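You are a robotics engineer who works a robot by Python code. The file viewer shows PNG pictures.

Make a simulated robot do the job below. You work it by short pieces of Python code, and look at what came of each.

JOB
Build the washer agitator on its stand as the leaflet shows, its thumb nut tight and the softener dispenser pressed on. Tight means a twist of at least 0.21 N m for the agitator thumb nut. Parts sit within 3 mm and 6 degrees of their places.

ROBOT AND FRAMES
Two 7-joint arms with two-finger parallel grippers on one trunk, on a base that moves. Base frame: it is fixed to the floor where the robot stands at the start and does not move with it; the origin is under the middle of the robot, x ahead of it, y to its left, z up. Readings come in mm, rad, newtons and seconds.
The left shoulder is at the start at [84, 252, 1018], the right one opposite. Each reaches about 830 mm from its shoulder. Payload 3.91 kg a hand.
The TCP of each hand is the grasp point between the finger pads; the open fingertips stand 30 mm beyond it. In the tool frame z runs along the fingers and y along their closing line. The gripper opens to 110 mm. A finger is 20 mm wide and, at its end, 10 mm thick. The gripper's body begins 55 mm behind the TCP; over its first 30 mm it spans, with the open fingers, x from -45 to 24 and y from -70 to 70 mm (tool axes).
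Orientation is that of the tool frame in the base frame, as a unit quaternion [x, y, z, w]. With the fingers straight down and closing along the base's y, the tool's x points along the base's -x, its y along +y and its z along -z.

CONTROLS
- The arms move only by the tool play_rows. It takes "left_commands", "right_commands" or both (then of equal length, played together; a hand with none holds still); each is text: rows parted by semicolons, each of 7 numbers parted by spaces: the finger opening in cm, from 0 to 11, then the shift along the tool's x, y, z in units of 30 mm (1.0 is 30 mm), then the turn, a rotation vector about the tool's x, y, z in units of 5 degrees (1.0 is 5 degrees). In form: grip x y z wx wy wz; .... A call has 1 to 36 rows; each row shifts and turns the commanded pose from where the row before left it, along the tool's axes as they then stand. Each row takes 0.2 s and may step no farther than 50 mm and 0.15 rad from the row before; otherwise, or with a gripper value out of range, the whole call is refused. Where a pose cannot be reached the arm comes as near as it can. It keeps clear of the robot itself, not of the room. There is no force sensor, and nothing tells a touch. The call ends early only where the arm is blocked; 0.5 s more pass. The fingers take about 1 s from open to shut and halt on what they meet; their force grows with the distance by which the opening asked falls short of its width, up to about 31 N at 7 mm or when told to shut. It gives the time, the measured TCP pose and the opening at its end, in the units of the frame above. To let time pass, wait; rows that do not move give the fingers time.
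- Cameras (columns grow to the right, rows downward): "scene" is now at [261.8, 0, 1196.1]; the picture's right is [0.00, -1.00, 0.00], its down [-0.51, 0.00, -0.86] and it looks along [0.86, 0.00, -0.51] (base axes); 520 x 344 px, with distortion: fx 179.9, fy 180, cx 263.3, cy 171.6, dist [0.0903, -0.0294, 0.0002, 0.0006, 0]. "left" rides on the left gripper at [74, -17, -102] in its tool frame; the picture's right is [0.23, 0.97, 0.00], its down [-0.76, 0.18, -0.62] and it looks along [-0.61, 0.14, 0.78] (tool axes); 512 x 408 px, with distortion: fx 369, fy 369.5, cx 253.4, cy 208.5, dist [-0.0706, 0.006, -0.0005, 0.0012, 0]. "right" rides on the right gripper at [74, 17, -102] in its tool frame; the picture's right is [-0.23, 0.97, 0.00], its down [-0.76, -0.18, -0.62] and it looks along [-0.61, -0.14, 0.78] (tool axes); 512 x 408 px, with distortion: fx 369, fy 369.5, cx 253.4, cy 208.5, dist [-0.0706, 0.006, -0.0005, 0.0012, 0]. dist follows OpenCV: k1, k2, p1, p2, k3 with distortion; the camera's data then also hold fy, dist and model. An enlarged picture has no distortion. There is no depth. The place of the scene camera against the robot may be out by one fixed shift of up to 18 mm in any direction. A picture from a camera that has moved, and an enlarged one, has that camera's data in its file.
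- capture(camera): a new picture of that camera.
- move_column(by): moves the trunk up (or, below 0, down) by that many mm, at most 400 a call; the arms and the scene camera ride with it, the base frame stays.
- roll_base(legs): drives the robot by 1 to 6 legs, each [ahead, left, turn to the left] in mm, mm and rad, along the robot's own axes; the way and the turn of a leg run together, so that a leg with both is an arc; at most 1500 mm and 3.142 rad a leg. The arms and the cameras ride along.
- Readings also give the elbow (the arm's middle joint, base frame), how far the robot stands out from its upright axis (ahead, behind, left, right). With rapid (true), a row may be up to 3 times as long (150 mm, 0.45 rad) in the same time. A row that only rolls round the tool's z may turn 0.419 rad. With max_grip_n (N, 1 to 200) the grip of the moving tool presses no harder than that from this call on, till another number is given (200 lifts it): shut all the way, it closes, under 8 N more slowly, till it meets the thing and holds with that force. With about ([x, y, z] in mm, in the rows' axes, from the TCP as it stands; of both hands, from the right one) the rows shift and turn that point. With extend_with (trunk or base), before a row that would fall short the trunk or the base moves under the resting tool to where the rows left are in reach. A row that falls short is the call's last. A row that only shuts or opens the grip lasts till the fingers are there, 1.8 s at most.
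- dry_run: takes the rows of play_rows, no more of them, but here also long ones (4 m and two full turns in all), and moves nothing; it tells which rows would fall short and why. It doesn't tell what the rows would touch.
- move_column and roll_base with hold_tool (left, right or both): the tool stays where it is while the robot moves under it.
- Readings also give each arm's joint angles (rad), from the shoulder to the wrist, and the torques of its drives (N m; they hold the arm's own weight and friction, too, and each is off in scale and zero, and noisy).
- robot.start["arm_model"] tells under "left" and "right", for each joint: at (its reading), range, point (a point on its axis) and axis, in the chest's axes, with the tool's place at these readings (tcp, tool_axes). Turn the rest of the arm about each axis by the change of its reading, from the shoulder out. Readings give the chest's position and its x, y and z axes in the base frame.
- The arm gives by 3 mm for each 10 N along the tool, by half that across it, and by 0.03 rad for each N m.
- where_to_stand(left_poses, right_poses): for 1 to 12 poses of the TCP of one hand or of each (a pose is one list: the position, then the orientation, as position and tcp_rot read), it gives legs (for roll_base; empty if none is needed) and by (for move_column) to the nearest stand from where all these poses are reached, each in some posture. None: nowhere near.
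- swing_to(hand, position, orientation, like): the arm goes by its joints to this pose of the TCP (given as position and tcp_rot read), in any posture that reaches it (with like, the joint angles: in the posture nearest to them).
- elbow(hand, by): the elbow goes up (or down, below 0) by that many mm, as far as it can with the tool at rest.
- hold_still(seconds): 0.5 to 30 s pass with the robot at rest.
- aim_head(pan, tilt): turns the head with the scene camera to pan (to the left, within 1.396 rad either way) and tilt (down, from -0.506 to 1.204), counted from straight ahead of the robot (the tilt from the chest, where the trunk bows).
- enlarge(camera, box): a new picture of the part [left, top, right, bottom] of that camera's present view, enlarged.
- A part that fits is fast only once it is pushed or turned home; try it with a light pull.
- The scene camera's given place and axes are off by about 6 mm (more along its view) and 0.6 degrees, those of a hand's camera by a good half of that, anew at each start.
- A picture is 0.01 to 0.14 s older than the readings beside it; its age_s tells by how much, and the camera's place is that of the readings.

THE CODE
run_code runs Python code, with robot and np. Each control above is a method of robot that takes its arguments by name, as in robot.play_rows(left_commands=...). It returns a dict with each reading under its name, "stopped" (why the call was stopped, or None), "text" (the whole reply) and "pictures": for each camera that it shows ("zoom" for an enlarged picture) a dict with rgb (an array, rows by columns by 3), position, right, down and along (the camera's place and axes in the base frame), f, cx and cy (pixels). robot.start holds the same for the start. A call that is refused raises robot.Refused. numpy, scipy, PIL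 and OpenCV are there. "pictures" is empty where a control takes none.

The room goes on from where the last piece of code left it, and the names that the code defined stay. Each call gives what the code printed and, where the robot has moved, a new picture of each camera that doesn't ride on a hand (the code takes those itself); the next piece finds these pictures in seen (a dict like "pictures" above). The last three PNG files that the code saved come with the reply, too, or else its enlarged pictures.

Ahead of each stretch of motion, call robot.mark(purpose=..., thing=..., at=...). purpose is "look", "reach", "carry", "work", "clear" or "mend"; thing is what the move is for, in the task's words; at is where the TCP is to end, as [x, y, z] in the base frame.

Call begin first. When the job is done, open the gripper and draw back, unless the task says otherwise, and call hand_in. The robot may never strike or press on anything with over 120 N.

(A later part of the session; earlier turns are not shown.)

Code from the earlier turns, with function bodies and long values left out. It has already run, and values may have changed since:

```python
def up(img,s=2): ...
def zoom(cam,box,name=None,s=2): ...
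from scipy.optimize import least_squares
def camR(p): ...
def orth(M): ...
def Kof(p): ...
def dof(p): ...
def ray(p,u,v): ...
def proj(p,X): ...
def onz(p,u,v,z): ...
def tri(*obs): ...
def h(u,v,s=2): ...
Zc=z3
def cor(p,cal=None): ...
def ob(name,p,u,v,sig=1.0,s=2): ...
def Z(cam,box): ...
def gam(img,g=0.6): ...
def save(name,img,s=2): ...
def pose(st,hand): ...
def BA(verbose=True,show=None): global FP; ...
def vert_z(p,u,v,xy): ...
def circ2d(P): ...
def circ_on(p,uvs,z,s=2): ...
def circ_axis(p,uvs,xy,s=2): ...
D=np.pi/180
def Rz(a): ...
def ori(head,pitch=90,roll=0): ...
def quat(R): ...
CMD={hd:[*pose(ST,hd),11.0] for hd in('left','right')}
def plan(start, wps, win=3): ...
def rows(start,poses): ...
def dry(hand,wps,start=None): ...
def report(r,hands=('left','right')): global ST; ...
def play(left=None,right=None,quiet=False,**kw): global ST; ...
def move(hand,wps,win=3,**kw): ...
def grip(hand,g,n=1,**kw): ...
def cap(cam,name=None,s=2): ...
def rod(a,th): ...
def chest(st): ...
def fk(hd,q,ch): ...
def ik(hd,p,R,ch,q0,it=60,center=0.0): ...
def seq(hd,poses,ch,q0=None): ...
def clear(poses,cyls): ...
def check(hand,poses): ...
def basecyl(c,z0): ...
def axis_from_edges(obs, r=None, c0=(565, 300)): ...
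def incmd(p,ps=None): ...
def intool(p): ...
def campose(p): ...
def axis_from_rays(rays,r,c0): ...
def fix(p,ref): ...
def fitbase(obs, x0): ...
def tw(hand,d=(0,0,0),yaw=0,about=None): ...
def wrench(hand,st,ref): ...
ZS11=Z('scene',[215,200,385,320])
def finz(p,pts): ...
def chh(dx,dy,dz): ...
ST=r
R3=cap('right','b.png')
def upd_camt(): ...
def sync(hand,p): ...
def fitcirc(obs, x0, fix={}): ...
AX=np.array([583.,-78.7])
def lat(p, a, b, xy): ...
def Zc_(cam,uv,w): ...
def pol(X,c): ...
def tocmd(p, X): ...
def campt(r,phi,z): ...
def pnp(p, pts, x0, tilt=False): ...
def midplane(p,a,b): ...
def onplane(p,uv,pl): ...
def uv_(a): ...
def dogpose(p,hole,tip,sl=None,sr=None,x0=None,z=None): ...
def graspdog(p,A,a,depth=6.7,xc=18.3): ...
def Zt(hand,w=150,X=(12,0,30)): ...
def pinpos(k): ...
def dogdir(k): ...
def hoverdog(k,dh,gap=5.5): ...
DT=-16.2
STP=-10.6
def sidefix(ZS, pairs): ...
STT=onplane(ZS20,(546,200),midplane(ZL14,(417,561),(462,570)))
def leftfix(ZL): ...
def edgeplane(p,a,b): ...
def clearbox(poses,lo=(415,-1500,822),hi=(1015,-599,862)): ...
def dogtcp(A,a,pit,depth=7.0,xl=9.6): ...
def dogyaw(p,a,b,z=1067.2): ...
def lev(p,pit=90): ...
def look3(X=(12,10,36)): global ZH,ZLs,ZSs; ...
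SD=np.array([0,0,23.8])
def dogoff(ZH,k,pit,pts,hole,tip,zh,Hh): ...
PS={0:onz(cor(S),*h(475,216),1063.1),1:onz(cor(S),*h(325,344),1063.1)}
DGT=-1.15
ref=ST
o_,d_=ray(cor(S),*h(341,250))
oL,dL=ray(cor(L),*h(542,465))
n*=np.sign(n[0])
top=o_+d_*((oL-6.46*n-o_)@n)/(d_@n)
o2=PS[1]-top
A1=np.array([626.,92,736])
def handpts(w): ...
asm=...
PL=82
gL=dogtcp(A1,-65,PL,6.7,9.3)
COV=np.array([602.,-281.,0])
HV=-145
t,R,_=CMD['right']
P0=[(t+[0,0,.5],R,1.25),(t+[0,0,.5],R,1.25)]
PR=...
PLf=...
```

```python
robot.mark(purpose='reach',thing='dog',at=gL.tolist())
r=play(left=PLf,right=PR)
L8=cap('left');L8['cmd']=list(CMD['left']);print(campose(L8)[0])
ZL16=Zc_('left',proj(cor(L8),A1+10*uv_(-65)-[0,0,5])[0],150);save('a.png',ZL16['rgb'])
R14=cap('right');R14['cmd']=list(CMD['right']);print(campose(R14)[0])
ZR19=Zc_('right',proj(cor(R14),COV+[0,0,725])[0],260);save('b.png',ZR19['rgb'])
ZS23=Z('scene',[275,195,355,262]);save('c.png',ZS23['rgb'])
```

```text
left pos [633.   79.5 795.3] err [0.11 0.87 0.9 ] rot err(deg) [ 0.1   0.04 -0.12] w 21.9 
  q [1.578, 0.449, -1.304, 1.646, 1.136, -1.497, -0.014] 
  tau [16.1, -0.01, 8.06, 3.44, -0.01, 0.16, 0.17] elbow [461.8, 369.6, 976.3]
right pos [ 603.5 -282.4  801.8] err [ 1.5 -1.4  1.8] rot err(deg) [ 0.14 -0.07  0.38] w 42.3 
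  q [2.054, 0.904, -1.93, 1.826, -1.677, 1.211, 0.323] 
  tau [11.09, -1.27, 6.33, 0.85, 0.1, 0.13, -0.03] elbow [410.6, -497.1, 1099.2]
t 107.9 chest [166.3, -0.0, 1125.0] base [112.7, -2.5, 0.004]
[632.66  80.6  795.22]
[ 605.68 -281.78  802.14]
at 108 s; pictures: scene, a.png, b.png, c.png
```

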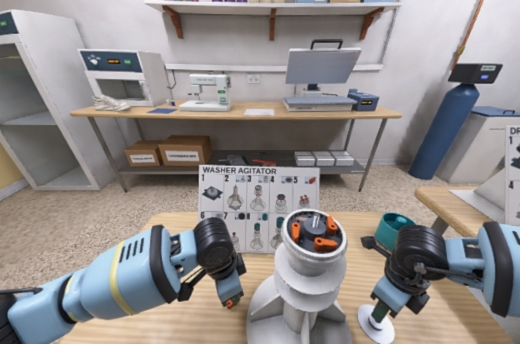

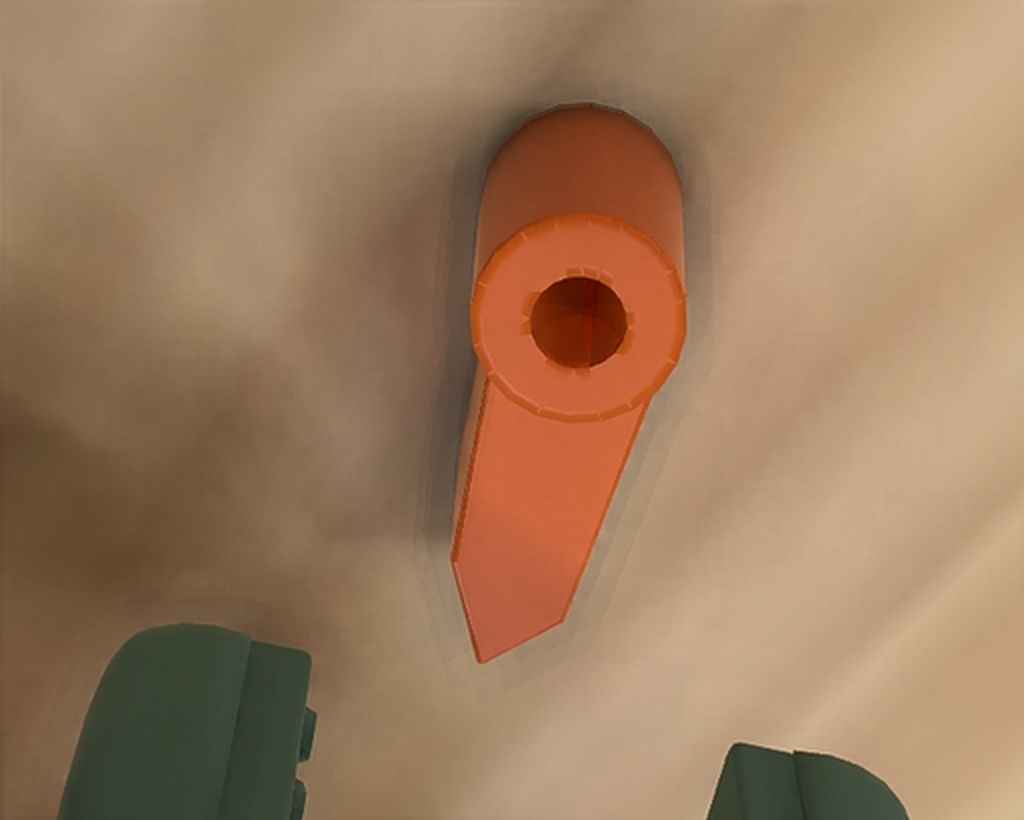

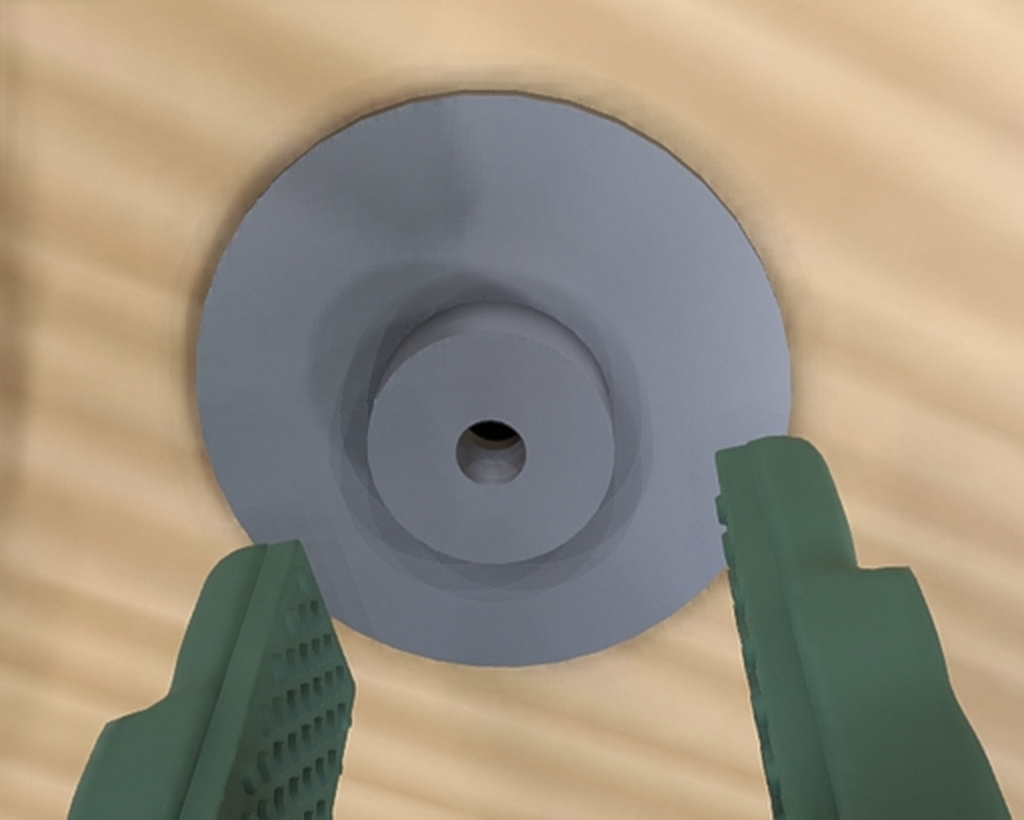

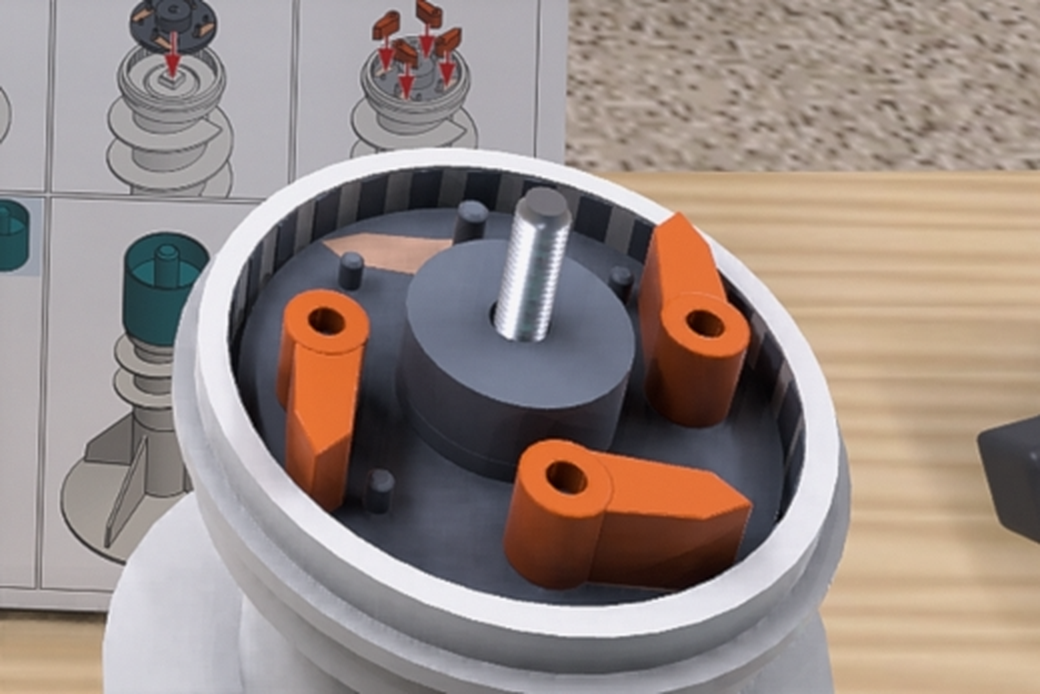

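```python
S=sidefix(ZS23,[(STT,(546,201))])
P0w=onz(cor(S),*h(474,209),1063.1);d1=dogyaw(S,(326,321),(315,453));d2=dogyaw(S,(567,477),(752,506));d3=dogyaw(S,(706,324),(681,211));print(P0w,d1,d2,d3)
print('cam yaw',np.arctan2(*(P0w-d2[0])[1::-1])/D,np.arctan2(*(d1[0]-d3[0])[1::-1])/D-90)
xd,f_=dogpose(incmd(ZL16),(579,322),(480,664),(564,624),(452,561),[626,92,736,-65]);print(xd,f_)
xd,f_=dogpose(incmd(ZL16),(579,322),(480,664),(564,624),(452,561),[626,92,736,-65],z=(735.3,.4));print(xd,f_)
p=incmd(ZR19)
cE=[(196,365),(215,270),(275,185),(370,118),(480,96),(590,116),(690,172),(765,270),(791,385),(700,595),(610,645),(510,666),(410,655),(230,510)]
hE=[(368,440),(385,380),(430,343),(495,331),(560,350),(603,395),(614,450),(590,520),(545,552),(490,564),(430,545),(385,500)]
cv,e=fitcirc([(p,cE)],[602,-281,720.7,41],{2:720.7});print('disc',cv,e);F={0:cv[0],1:cv[1]}
hb,e=fitcirc([(p,hE)],[602,-281,730,16],F);print('hub',hb,e)
print('hub foot',fitcirc([(p,[(372,400),(410,335),(490,302),(560,324),(605,385)])],[602,-281,722,16],F))
print('hole',fitcirc([(p,[(456,453),(491,420),(526,453),(491,486)])],[602,-281,730,4.5],{2:hb[2]}))
print('disc bottom',fitcirc([(p,[(370,112),(480,90),(590,109),(690,163)])],[602,-281,718,cv[3]],{0:cv[0],1:cv[1],3:cv[3]}))
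print(tri((cor(ZR19),*h(491,453)),(cor(Zc),*h(237,303)),(cor(R3),*h(402,238)),(cor(ZS11),*h(932,351))))
```

```text
scene fix [-0.12  0.11] [-0. -0.]
[ 612.42  -78.14 1063.1 ] (array([ 583.41,  -48.68, 1067.2 ]), np.float64(168.13852372173488), np.float64(25.331596294077162)) (array([ 554.95,  -78.31, 1067.2 ]), np.float64(-100.49088575454459), np.float64(24.81974285439552)) (array([ 583.6 , -106.97, 1067.2 ]), np.float64(-8.645397616751081), np.float64(24.789571895530486))
cam yaw 0.17627319527306767 0.19142853440079932
[627.54  91.17 736.97 -66.53] [ 0.  -0.2 -0.  -0.  -0.3 -0.1  0.3  0.3]
[628.03  90.48 735.55 -66.55] [-0.3  0.9  0.2 -0.7 -0.6 -0.6  0.7  0.1  0.6]
disc [ 596.34 -277.85  720.7    40.13] 0.62
hub [ 596.34 -277.85  730.98   16.16] 0.58
hub foot (array([ 596.34, -277.85,  722.23,   16.26]), 0.92)
hole (array([ 596.16, -277.85,  730.98,    4.58]), 0.07)
disc bottom (array([ 596.34, -277.85,  717.09,   40.13]), 0.79)
(array([ 599.65, -278.8 ,  733.42]), [0.6, 0.33, 0.61, 0.44])
at 108 s; pictures: none, as the robot has not moved
```

```python
gL=dogtcp(xd[:3],xd[3],PL,6.6,9.3);gR=np.r_[cv[:2],731+23.2]
PLf=plan(CMD['left'],[(gL+[0,0,12],ori(xd[3],PL),1.9,12),(gL,None,1.8,6)],2)
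PR=plan(CMD['right'],[(gR+[0,0,13],None,4.1,16),(gR,None,4.0,6.5)],2)
print(clear(PLf,asm),clear(PR,asm))
r=play(left=PLf,right=PR)
ZL17=Zt('left',160,(14,0,28));save('a.png',ZL17['rgb'])
ZR20=Zt('right',260,(0,0,28));save('b.png',ZR20['rgb'])
```

```text
[20, 20, 20, 18, 18] [50, 44, 36, 32, 29, 27]
left pos [635.3  77.8 760.8] err [0.74 0.87 0.75] rot err(deg) [-0.05  0.09  0.18] w 18.7 
  q [1.532, 0.424, -1.328, 1.576, 1.096, -1.436, -0.068] 
  tau [16.25, 0.08, 8.0, 3.91, 0.01, 0.16, 0.2] elbow [459.0, 361.7, 957.8]
right pos [ 597.2 -277.3  753.5] err [ 0.86  0.55 -0.7 ] rot err(deg) [ 0.14 -0.07  0.28] w 40.3 
  q [1.96, 0.873, -1.951, 1.791, -1.752, 1.134, 0.356] 
  tau [11.08, -0.17, 5.91, 1.04, 0.01, -0.06, 0.02] elbow [416.3, -488.0, 1078.4]
t 109.4 chest [166.4, 0.1, 1125.0] base [112.7, -2.5, 0.004]
at 109 s; pictures: scene, a.png, b.png
```

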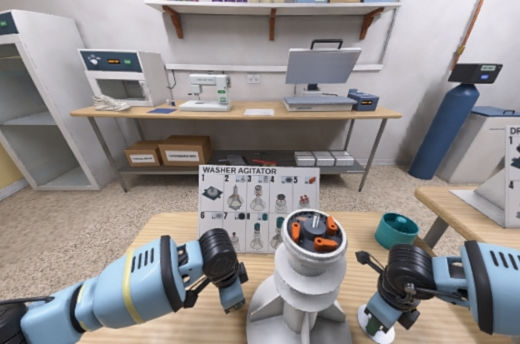

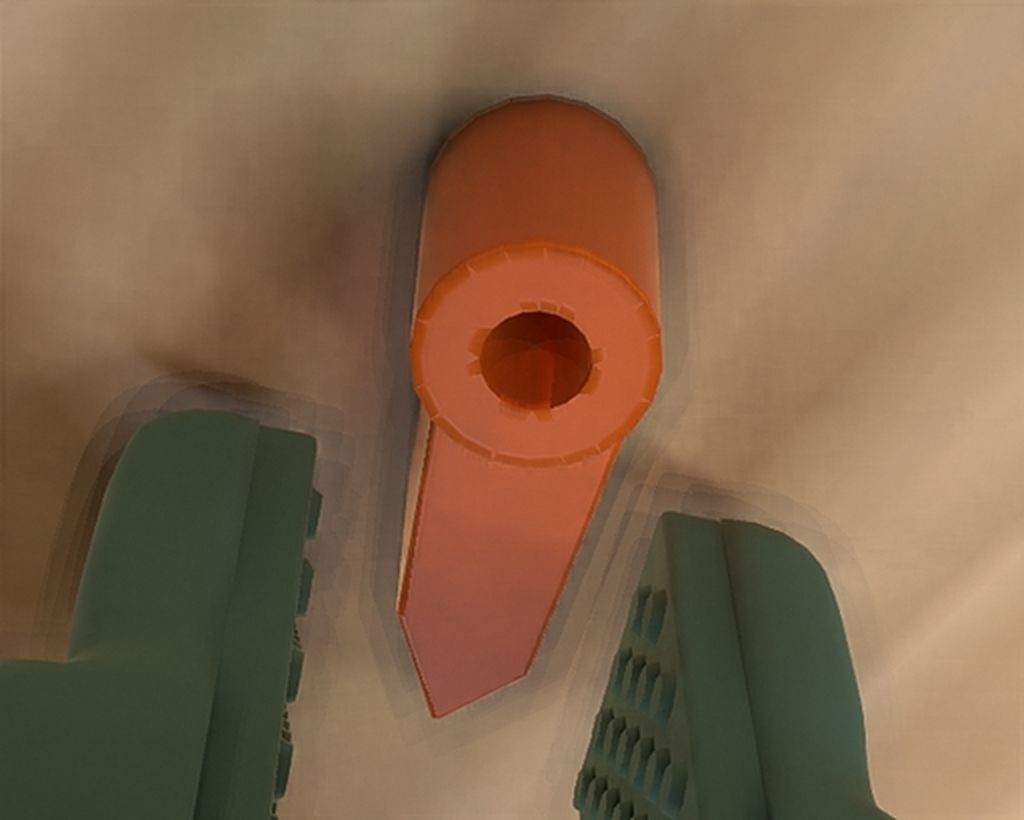

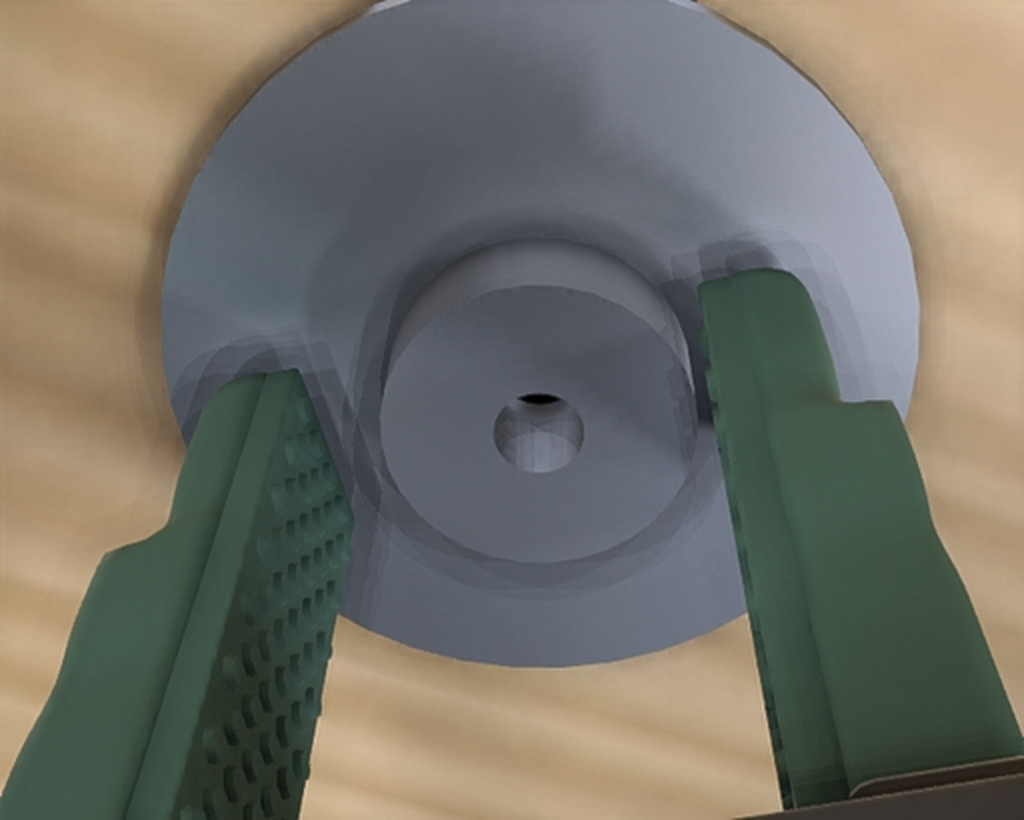

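```python
x,f_=dogpose(lev(ZL17,PL),(536,360),(436,719),(528,676),(398,615),[-15,0,-24,0]);print(x,f_,'low corner in dog frame',ori(0,PL)@[10,0,30]-x[:3])
print(fitcirc([(lev(ZL17,PL),[(411,350),(450,278),(540,241),(625,275),(663,352),(625,437),(535,468),(448,432)])],[-15,0,-24,6.46],{3:6.46}))
print(fitcirc([(lev(ZR20),[(381,420),(405,350),(470,298),(540,285),(620,303),(680,360),(697,430),(665,505),(605,550),(540,562),(460,545),(402,490)])],[0,0,-23,16.2],{3:16.2}))
print(fitcirc([(lev(ZR20),[(161,320),(185,205),(260,90),(350,20),(720,20),(830,105),(900,215),(920,320),(740,617),(640,655),(540,667),(430,655),(345,618)])],[0,0,-33,40.1],{3:40.1}))
r=play(left=[(CMD['left'][0],CMD['left'][1],0)],right=[(CMD['right'][0],CMD['right'][1],0)],max_grip_n=20)
ZL18=Zt('left',160,(14,0,28));save('a.png',ZL18['rgb'])
ZR21=Zt('right',280,(3,0,30));save('b.png',ZR21['rgb'])
```

```text
[-17.55  -0.42 -23.33  -0.02] [-0.2 -0.1 -0.5  0.1 -0.   0.2  0.8 -0.2] low corner in dog frame [11.82  0.42 -7.77]
(array([-17.21,  -0.22, -23.95,   6.46]), 0.81)
(array([  0.  ,   2.53, -23.69,  16.2 ]), 0.51)
(array([ -0.96,   2.76, -32.91,  40.1 ]), 0.84)
left pos [635.2  77.9 760.8] err [0.64 0.97 0.75] rot err(deg) [-0.05  0.09  0.18] w 8.3 
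  q [1.532, 0.424, -1.328, 1.576, 1.096, -1.436, -0.068] 
  tau [16.02, -0.23, 7.9, 3.74, 0.02, 0.16, 0.18] elbow [458.9, 360.3, 961.7]
right pos [ 597.3 -277.3  753.5] err [ 0.96  0.55 -0.7 ] rot err(deg) [ 0.14 -0.07  0.28] w 30.7 
  q [1.96, 0.873, -1.951, 1.791, -1.754, 1.136, 0.358] 
  tau [10.78, 0.19, 5.75, 1.56, 0.1, 0.08, 0.0] elbow [416.3, -488.0, 1078.4]
t 110.3 chest [166.3, 0.1, 1125.0] base [112.7, -2.5, 0.004]
at 110 s; pictures: scene, a.png, b.png
```

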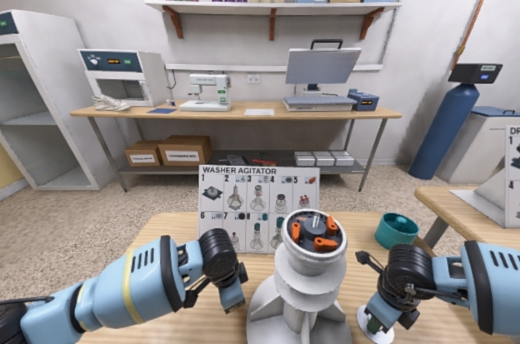

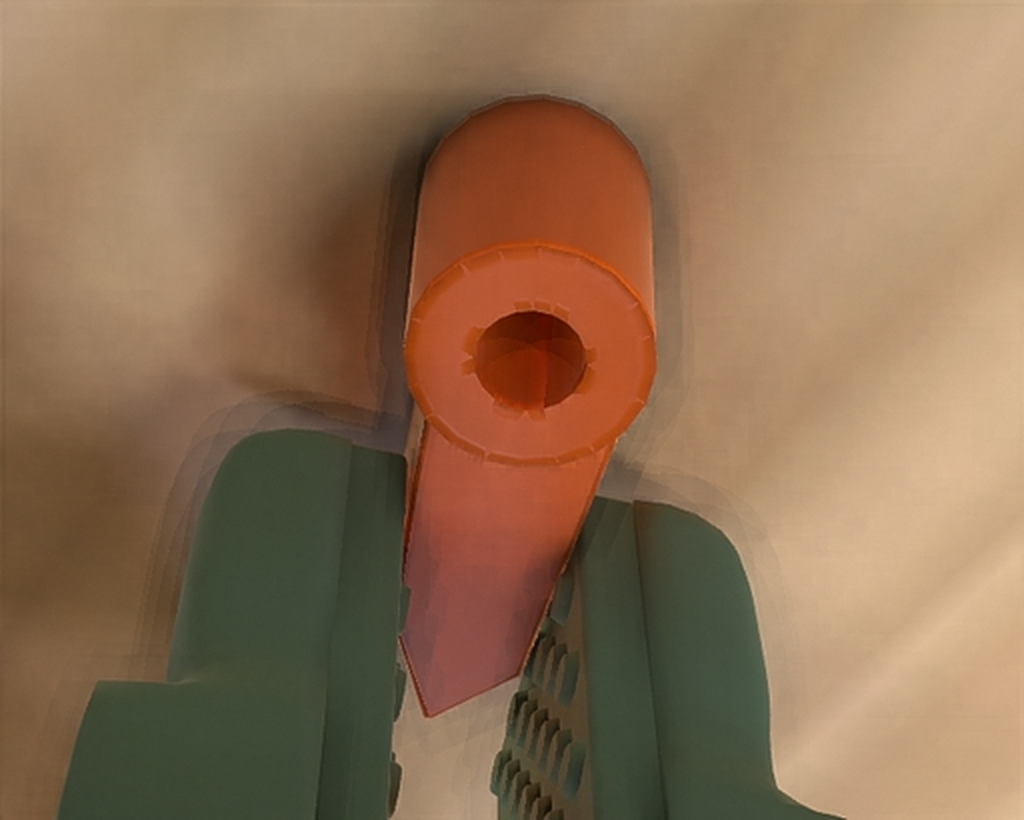

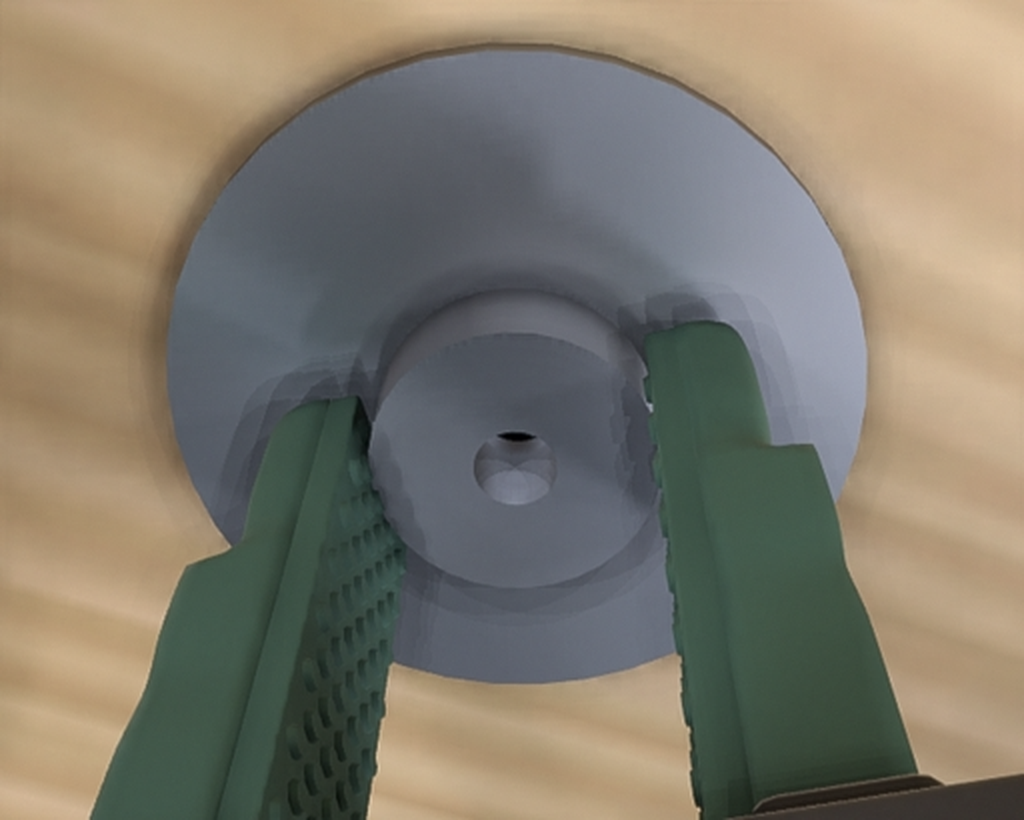

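```python
dh,f_=dogpose(lev(ZL18,PL),(530,360),(426,718),(519,676),None,[-17,0,-23.5,0],z=(-23.6,.2));print(dh,f_)
CC=np.array([583.6,-78.1]);CY=0.18
hv,Hh=hoverdog(0,dh);hv=hv-[.3,.8,0];print(hv,Hh)
t0=CMD['left'][0].copy()
P=plan(CMD['left'],[(t0+[0,1,16],None,0,12),(t0+[0,28,110],ori(-60,PL),0,36),([640,105,1040],ori(10,PL),0,42),(hv+[8,85,55],ori(Hh-12,PL),0,38),(hv+[1,8,18],ori(Hh,PL),0,22),(hv,None,0,10)])
print(len(P),clear([(p-[0,0,9],R,1) for p,R,g in P],asm));check('left',P)
robot.mark(purpose='carry',thing='dog',at=(hv-[0,0,16.5]).tolist())
r=play(left=P)
def look2(hand,X=(14,10,38),w=290):
    global ZH,ZSs
    ZH=Zt(hand,w,X);save('a.png',ZH['rgb'])
    ZSs=Z('scene',[275,195,355,262]);save('c.png',ZSs['rgb'])
look2('left',(14,14,38))
```

```text
[-17.3   -0.65 -23.59  -0.64] [-0.   0.1 -0.1 -0.1  0.1 -0.   0. ]
[ 614.15  -61.62 1107.69] 81.2158603271943
29 [16, 23, 30, 50, 67, 65, 61, 58, 57, 58, 60, 62, 65, 65, 66, 71, 79, 82, 81, 78, 78, 77, 63, 43, 27, 17, 8, 1, -1]
model: worst err 0.0 margins [0.58 0.58 0.56 0.52 0.5  0.49 0.48 0.48 0.47 0.47 0.46 0.45 0.44 0.43 0.41 0.4  0.38 0.35 0.33 0.3  0.27 0.25 0.25 0.26 0.27 0.28 0.3  0.29 0.29] q [ 2.6  -0.11 -1.78  1.12  2.09 -1.7   2.59] elbow [ 469.46  186.31 1276.56]
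every row is in reach
left pos [ 614.6  -59.5 1108.2] err [0.45 2.12 0.51] rot err(deg) [-0.04 -0.17 -0.34] w 8.3 
  q [2.517, -0.089, -1.641, 1.133, 1.95, -1.784, 2.628] 
  tau [16.67, 3.06, 7.19, -2.67, 0.01, -0.09, 0.2] elbow [482.7, 191.7, 1256.8]
t 116.5 chest [166.5, 0.1, 1124.8] base [112.7, -2.4, 0.004]
at 117 s; pictures: scene, a.png, c.png
```

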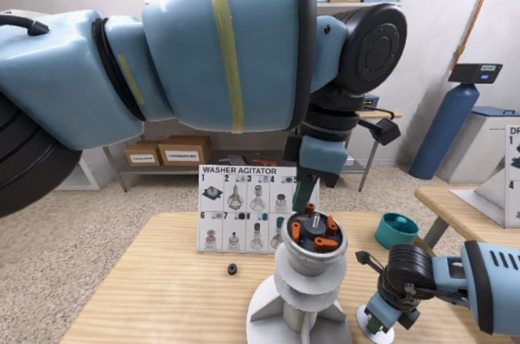

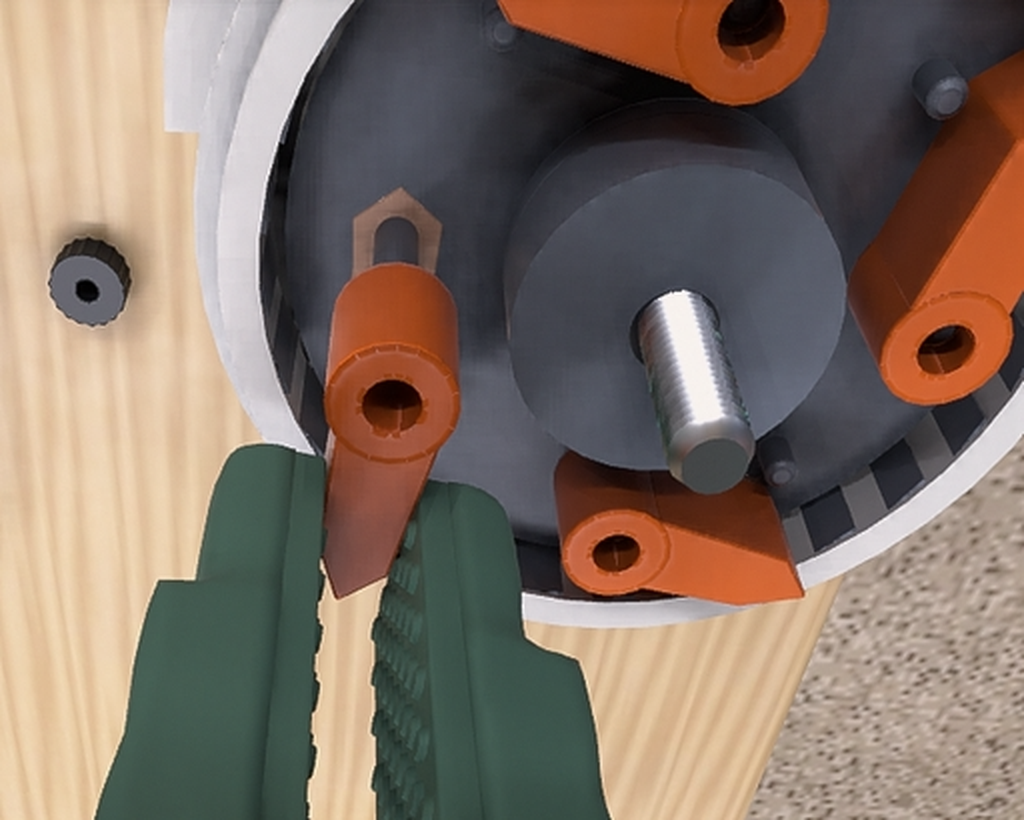

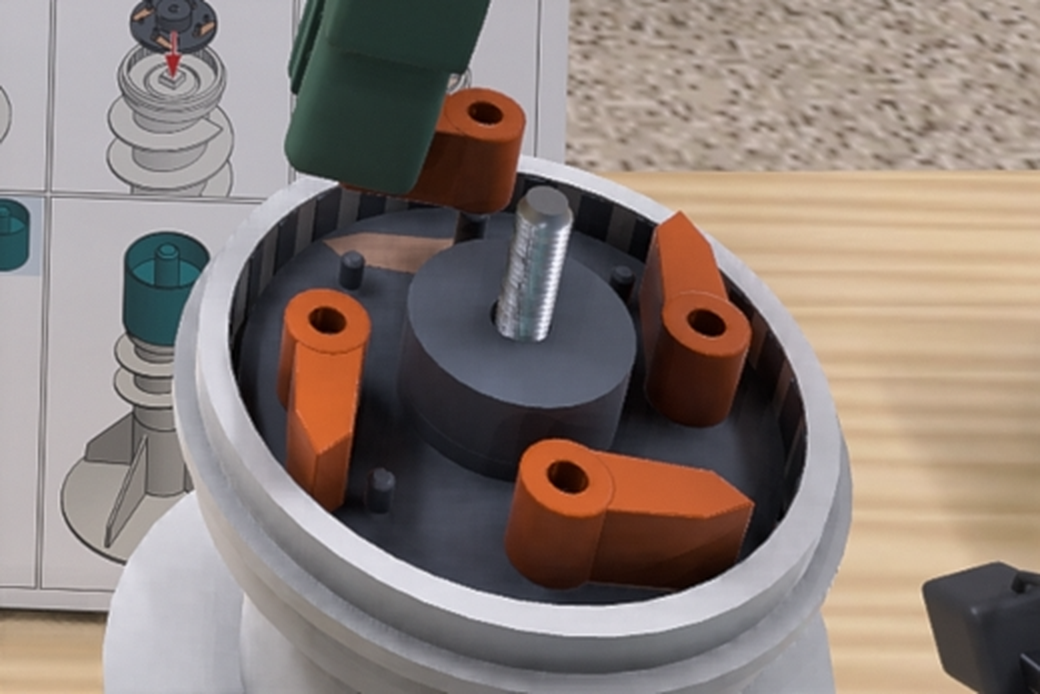

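```python
def handworld(ZH,pit,pairs,head0):
    # place the hand camera in the world from known world points; returns the corrected picture
    def mk(x): return incmd(ZH,(x[:3],ori(x[3],pit)))
    s=least_squares(lambda x:np.concatenate([proj(mk(x),X)[0]-h(*uv) for X,uv in pairs]),np.r_[CMD[ZH['cam']][0],head0]);print('hand',s.x,np.round(s.fun,1));return mk(s.x)
C3=np.r_[CC,1068.35]
def cw(r,phi,z): return C3+campt(r,phi+CY,z)
W=handworld(ZH,PL,[(cw(30.9,311,STP),(503,37)),(cw(30.9,221,STP),(946,98)),(cw(30.9,131,STP),(781,473)),(d1[0],(616,553)),(d2[0],(946,350)),(d3[0],(751,27)),(STT,(715,465)),(P0w-[0,0,11],(397,236))],Hh)
S=sidefix(ZSs,[(d1[0],(327,320)),(d2[0],(568,477)),(d3[0],(707,323)),(STT,(546,201))])
top,e=tri((W,*h(392,405)),(cor(S),*h(484,113)));print(top,e,'offset',P0w-top)
tp=onz(W,*h(338,598),top[2]);print('dir',np.arctan2(*(tp-top)[1::-1])/D)
o,yw=dogoff(ZH,0,PL,[(campt(30.9,311,STP),(503,37)),(campt(30.9,221,STP),(946,98)),(campt(30.9,131,STP),(781,473)),(campt(28.85,90,DGT),(616,553)),(campt(28.85,180,DGT),(946,350)),(campt(28.85,270,DGT),(751,27)),(SD,(715,465)),(campt(28.85,0,DT),(397,236))],(392,405),(338,598),-23.6,Hh)
```

```text
hand [ 614.41  -59.98 1107.95   80.67] [ 0.6 -0.4 -0.4  3.   0.3  1.2 -0.  -0.5 -0.  -2.2 -0.1 -2.6 -0.3  0.  -0.   1.9]
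scene fix [-0.13  0.02] [-0.3  0.3 -0.1 -0.2 -0.   0.3  0.4 -0.3]
[ 612.33  -76.87 1083.83] [0.07, 0.07] offset [  0.09  -1.26 -20.73]
dir 80.60089457875127
cam [-22.91  27.53 -39.62 -80.52] [ 1.  -0.6  0.   3.   0.5  1.1  0.3 -2.5  1.  -1.6 -0.1 -2.6 -2.3  0.9  0.1  2.4]
dog [-17.45  -0.73 -23.6   -0.12] offset world [  0.09  -0.73 -21.27] yaw -0.007157362129589728
at 117 s; pictures: none, as the robot has not moved
```

```python
ref=ST
r=move('left',[(tw('left',(.1,-1.15,-3.2))[0],None,0,1.7)],win=1)
look2('left',(14,14,38))
```

```text
left pos [ 613.1  -61.2 1104.4] err [-1.15  1.57 -0.09] rot err(deg) [ 0.06  0.07 -0.48] w 8.3 
  q [2.512, -0.091, -1.641, 1.14, 1.948, -1.778, 2.635] 
  tau [16.42, 3.76, 6.91, -2.15, -0.13, -0.01, 0.23] elbow [483.0, 192.6, 1253.9]
t 117.3 chest [166.4, -0.0, 1124.8] base [112.7, -2.5, 0.004]
at 117 s; pictures: scene, a.png, c.png
```

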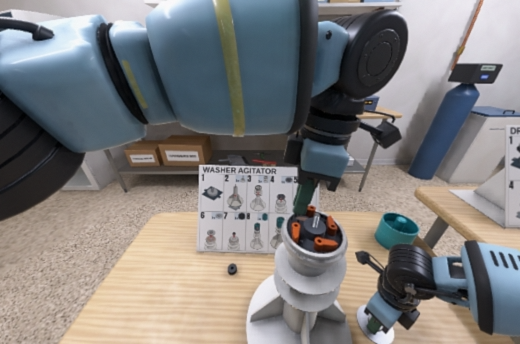

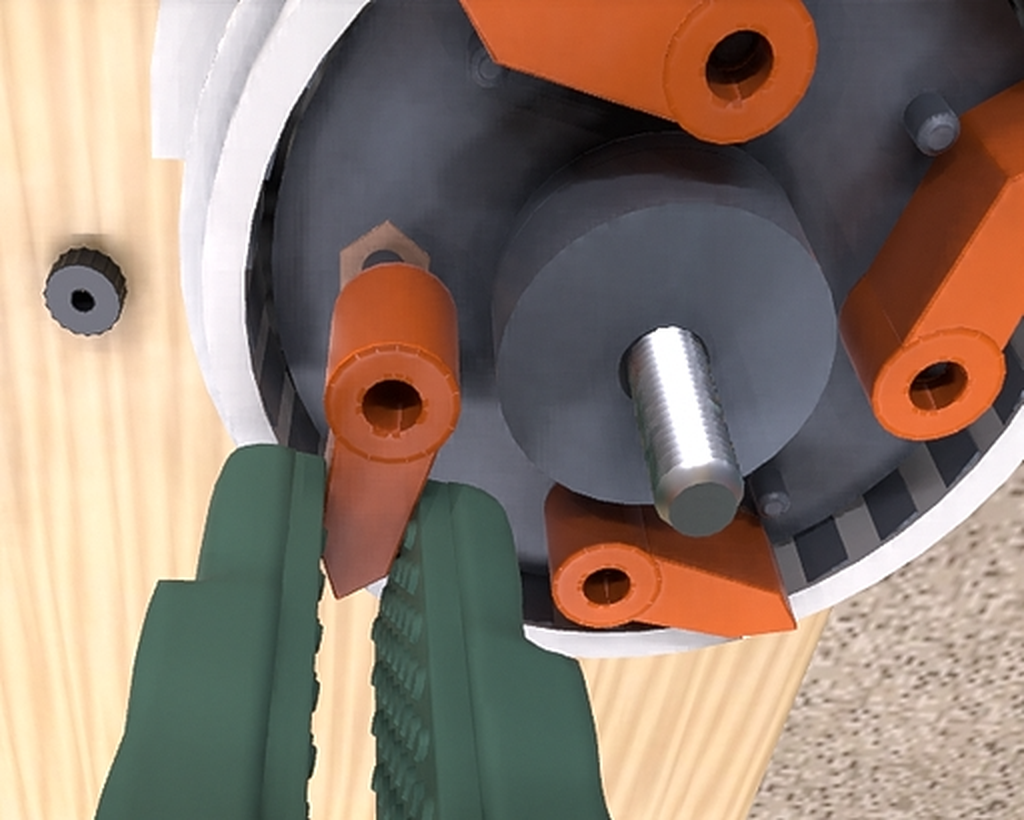

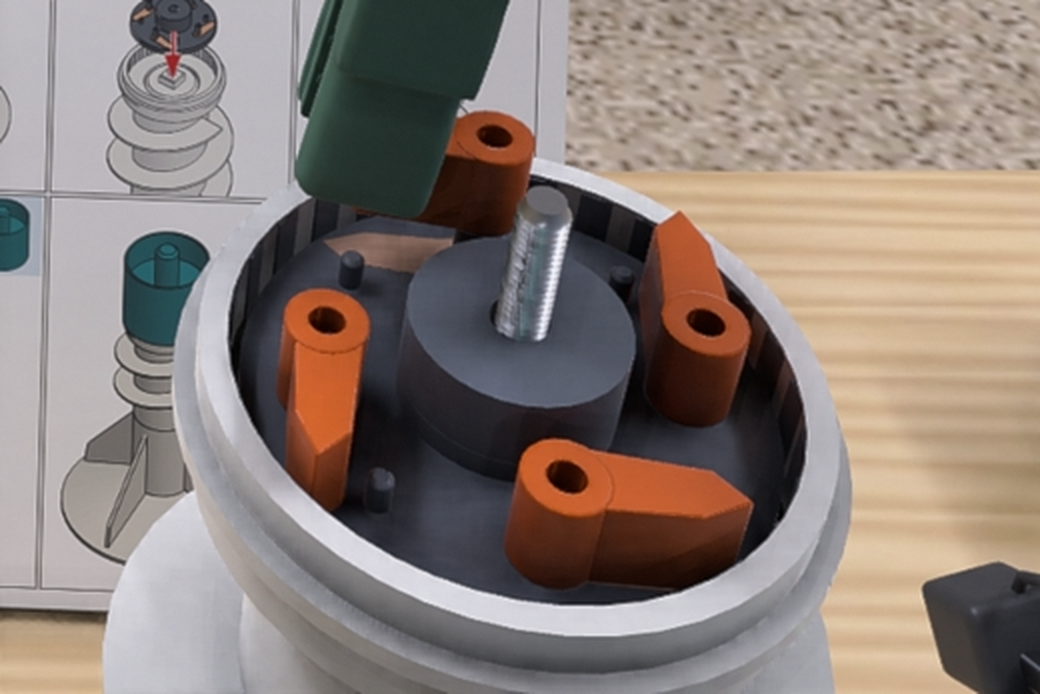

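```python
W=handworld(ZH,PL,[(cw(30.9,311,STP),(489,70)),(cw(30.9,221,STP),(938,136)),(cw(30.9,131,STP),(774,507)),(d1[0],(606,587)),(d2[0],(938,385)),(d3[0],(740,64)),(STT,(703,509))],Hh)
S=sidefix(ZSs,[(d1[0],(327,320)),(d2[0],(568,477)),(d3[0],(707,323)),(STT,(546,201))])
top,e=tri((W,*h(392,405)),(cor(S),*h(494,136)));o=P0w-top;print(top,e,'offset',o)
```

```text
hand [ 613.1   -61.7  1103.5    80.68] [ 0.4  0.8 -0.   1.8 -0.2  0.5 -0.  -0.4  0.5 -1.3 -0.4 -1.8 -0.2  0.4]
scene fix [-0.12  0.02] [-0.3  0.3 -0.1 -0.2 -0.   0.3  0.4 -0.3]
[ 611.11  -78.85 1079.96] [0.18, 0.18] offset [  1.31   0.72 -16.86]
at 117 s; pictures: none, as the robot has not moved
```

```python
r=move('left',[(tw('left',(1.1,.55,-.4))[0],None,0,1.5)],win=1)
look2('left',(14,14,38))
```

```text
left pos [ 614.8  -60.4 1104.9] err [-0.55  1.82  0.81] rot err(deg) [ 0.05 -0.09 -0.49] w 8.3 
  q [2.51, -0.089, -1.642, 1.138, 1.946, -1.778, 2.632] 
  tau [16.04, 3.6, 6.83, -2.47, -0.09, -0.07, 0.15] elbow [483.5, 191.7, 1255.5]
t 117.7 chest [166.4, 0.1, 1124.8] base [112.7, -2.5, 0.004]
at 118 s; pictures: scene, a.png, c.png
```

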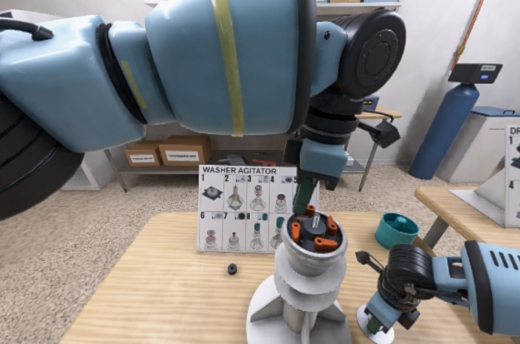

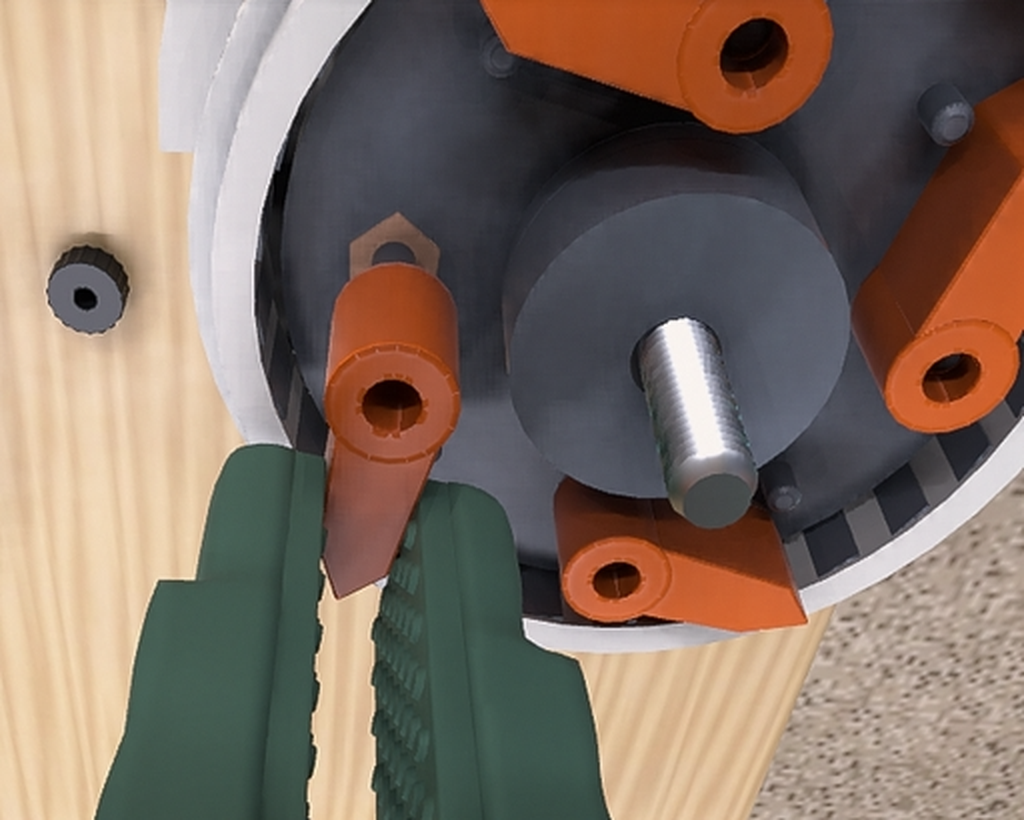

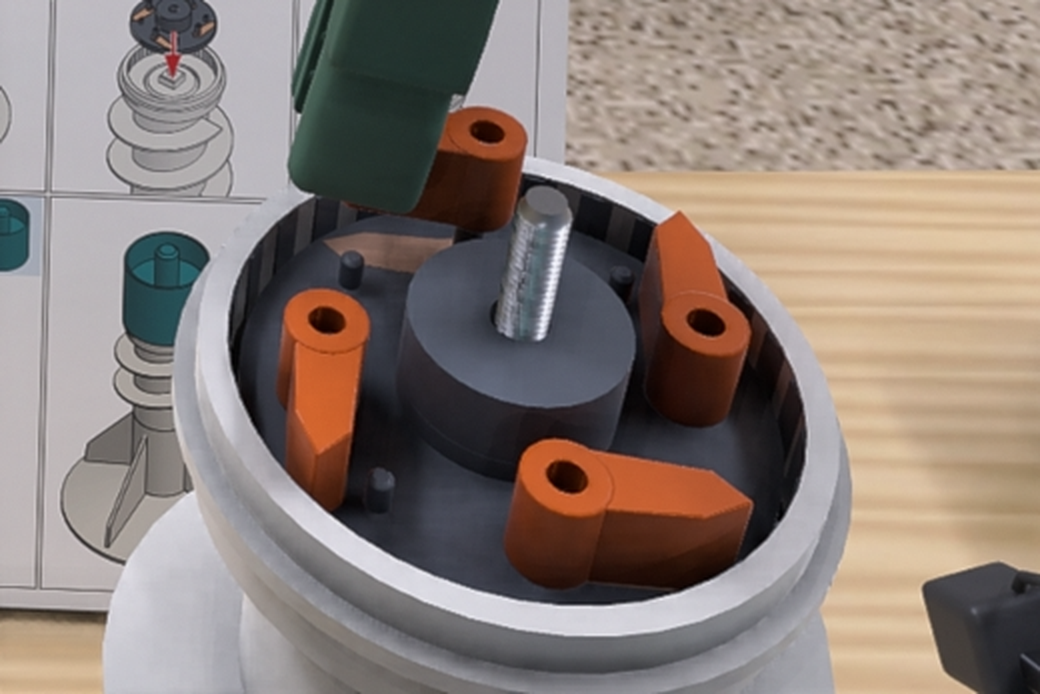

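```python
W=handworld(ZH,PL,[(cw(30.9,311,STP),(501,60)),(cw(30.9,221,STP),(952,127)),(cw(30.9,131,STP),(786,500)),(d1[0],(617,580)),(d2[0],(951,377)),(d3[0],(755,53)),(STT,(716,501))],Hh)
S=sidefix(ZSs,[(d1[0],(327,320)),(d2[0],(568,477)),(d3[0],(707,323)),(STT,(546,201))])
top,e=tri((W,*h(392,405)),(cor(S),*h(487,131)));o=P0w-top;print(top,e,'offset',o)
if np.hypot(*o[:2])<.7:
    r=move('left',[(tw('left',(o[0]+.2,o[1]*.5,-4.6))[0],None,0,2.3)],win=1);print(wrench('left',ST,ref))
    look2('left',(14,14,38))
```

```text
hand [ 614.19  -60.87 1103.71   80.61] [ 0.5  1.  -0.1  1.5 -0.7  0.8 -0.3  0.   0.6 -1.4 -0.6 -1.8  0.4  0.1]
scene fix [-0.13  0.02] [-0.3  0.3 -0.1 -0.2 -0.   0.3  0.4 -0.3]
[ 612.18  -77.94 1080.06] [0.19, 0.19] offset [  0.24  -0.2  -16.96]
left pos [ 614.2  -61.3 1100.8] err [-1.58  1.01  1.31] rot err(deg) [ 0.13 -0.05 -0.  ] w 8.3 
  q [2.503, -0.089, -1.644, 1.14, 1.943, -1.773, 2.639] 
  tau [16.08, 2.95, 6.73, -2.71, -0.08, -0.03, 0.18] elbow [483.7, 189.8, 1250.1]
t 118.6 chest [166.5, 0.2, 1124.8] base [112.7, -2.4, 0.004]
[-1.04  0.42  1.28 -0.09 -0.08  0.01]
at 119 s; pictures: scene, a.png, c.png
```

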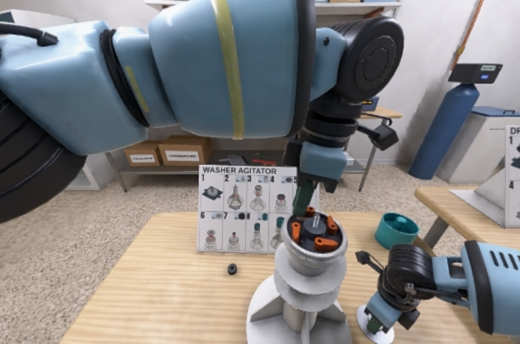

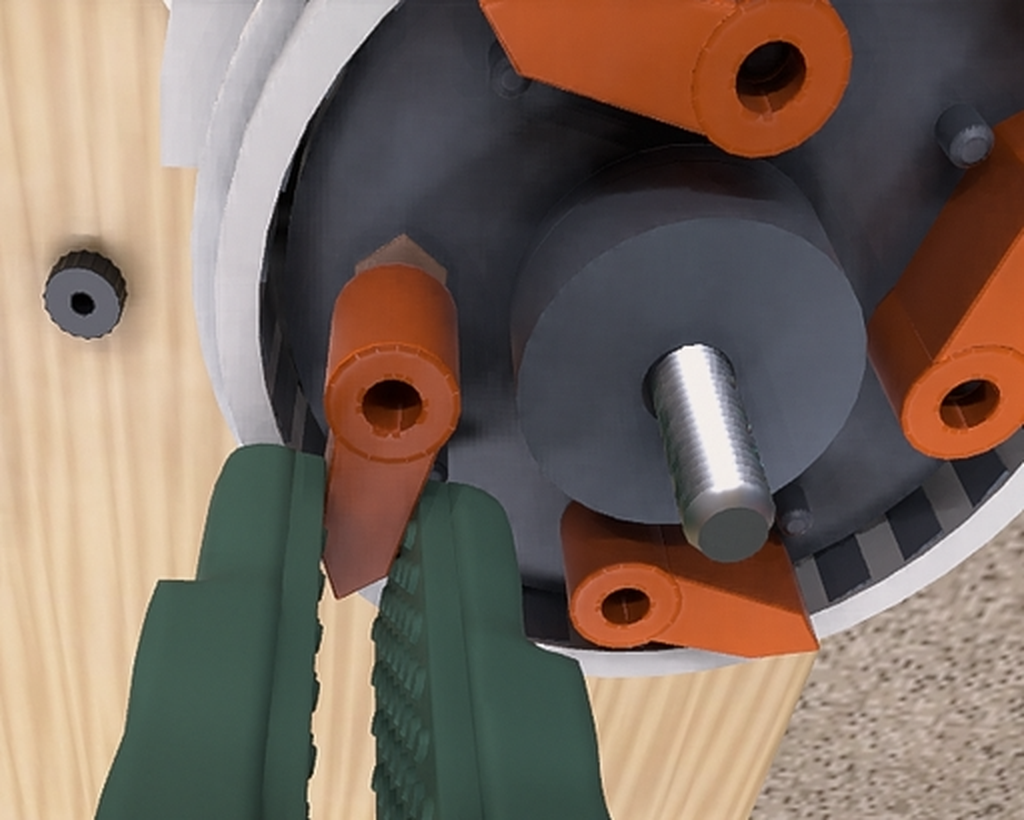

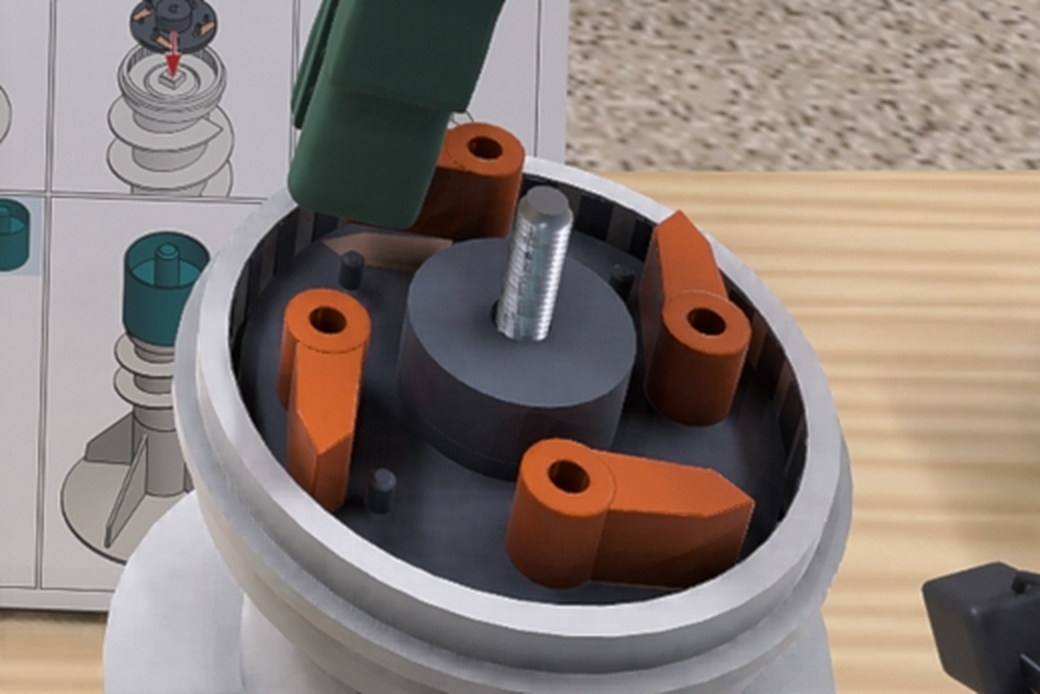

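```python
r=move('left',[(tw('left',(-.3,0,-8.7))[0],None,0,3)],win=1);print(wrench('left',ST,ref))
look2('left',(14,14,38))
```

```text
left pos [ 614.   -61.5 1092. ] err [-1.48  0.81  1.21] rot err(deg) [ 0.13 -0.05  0.08] w 8.3 
  q [2.491, -0.086, -1.649, 1.157, 1.934, -1.761, 2.653] 
  tau [16.54, 3.65, 6.99, -2.35, -0.06, -0.05, 0.17] elbow [483.4, 193.1, 1248.6]
t 119.5 chest [166.4, 0.1, 1124.8] base [112.7, -2.5, 0.004]
[ 1.55 -2.5   1.22  0.44  0.38  0.09]
at 120 s; pictures: scene, a.png, c.png
```

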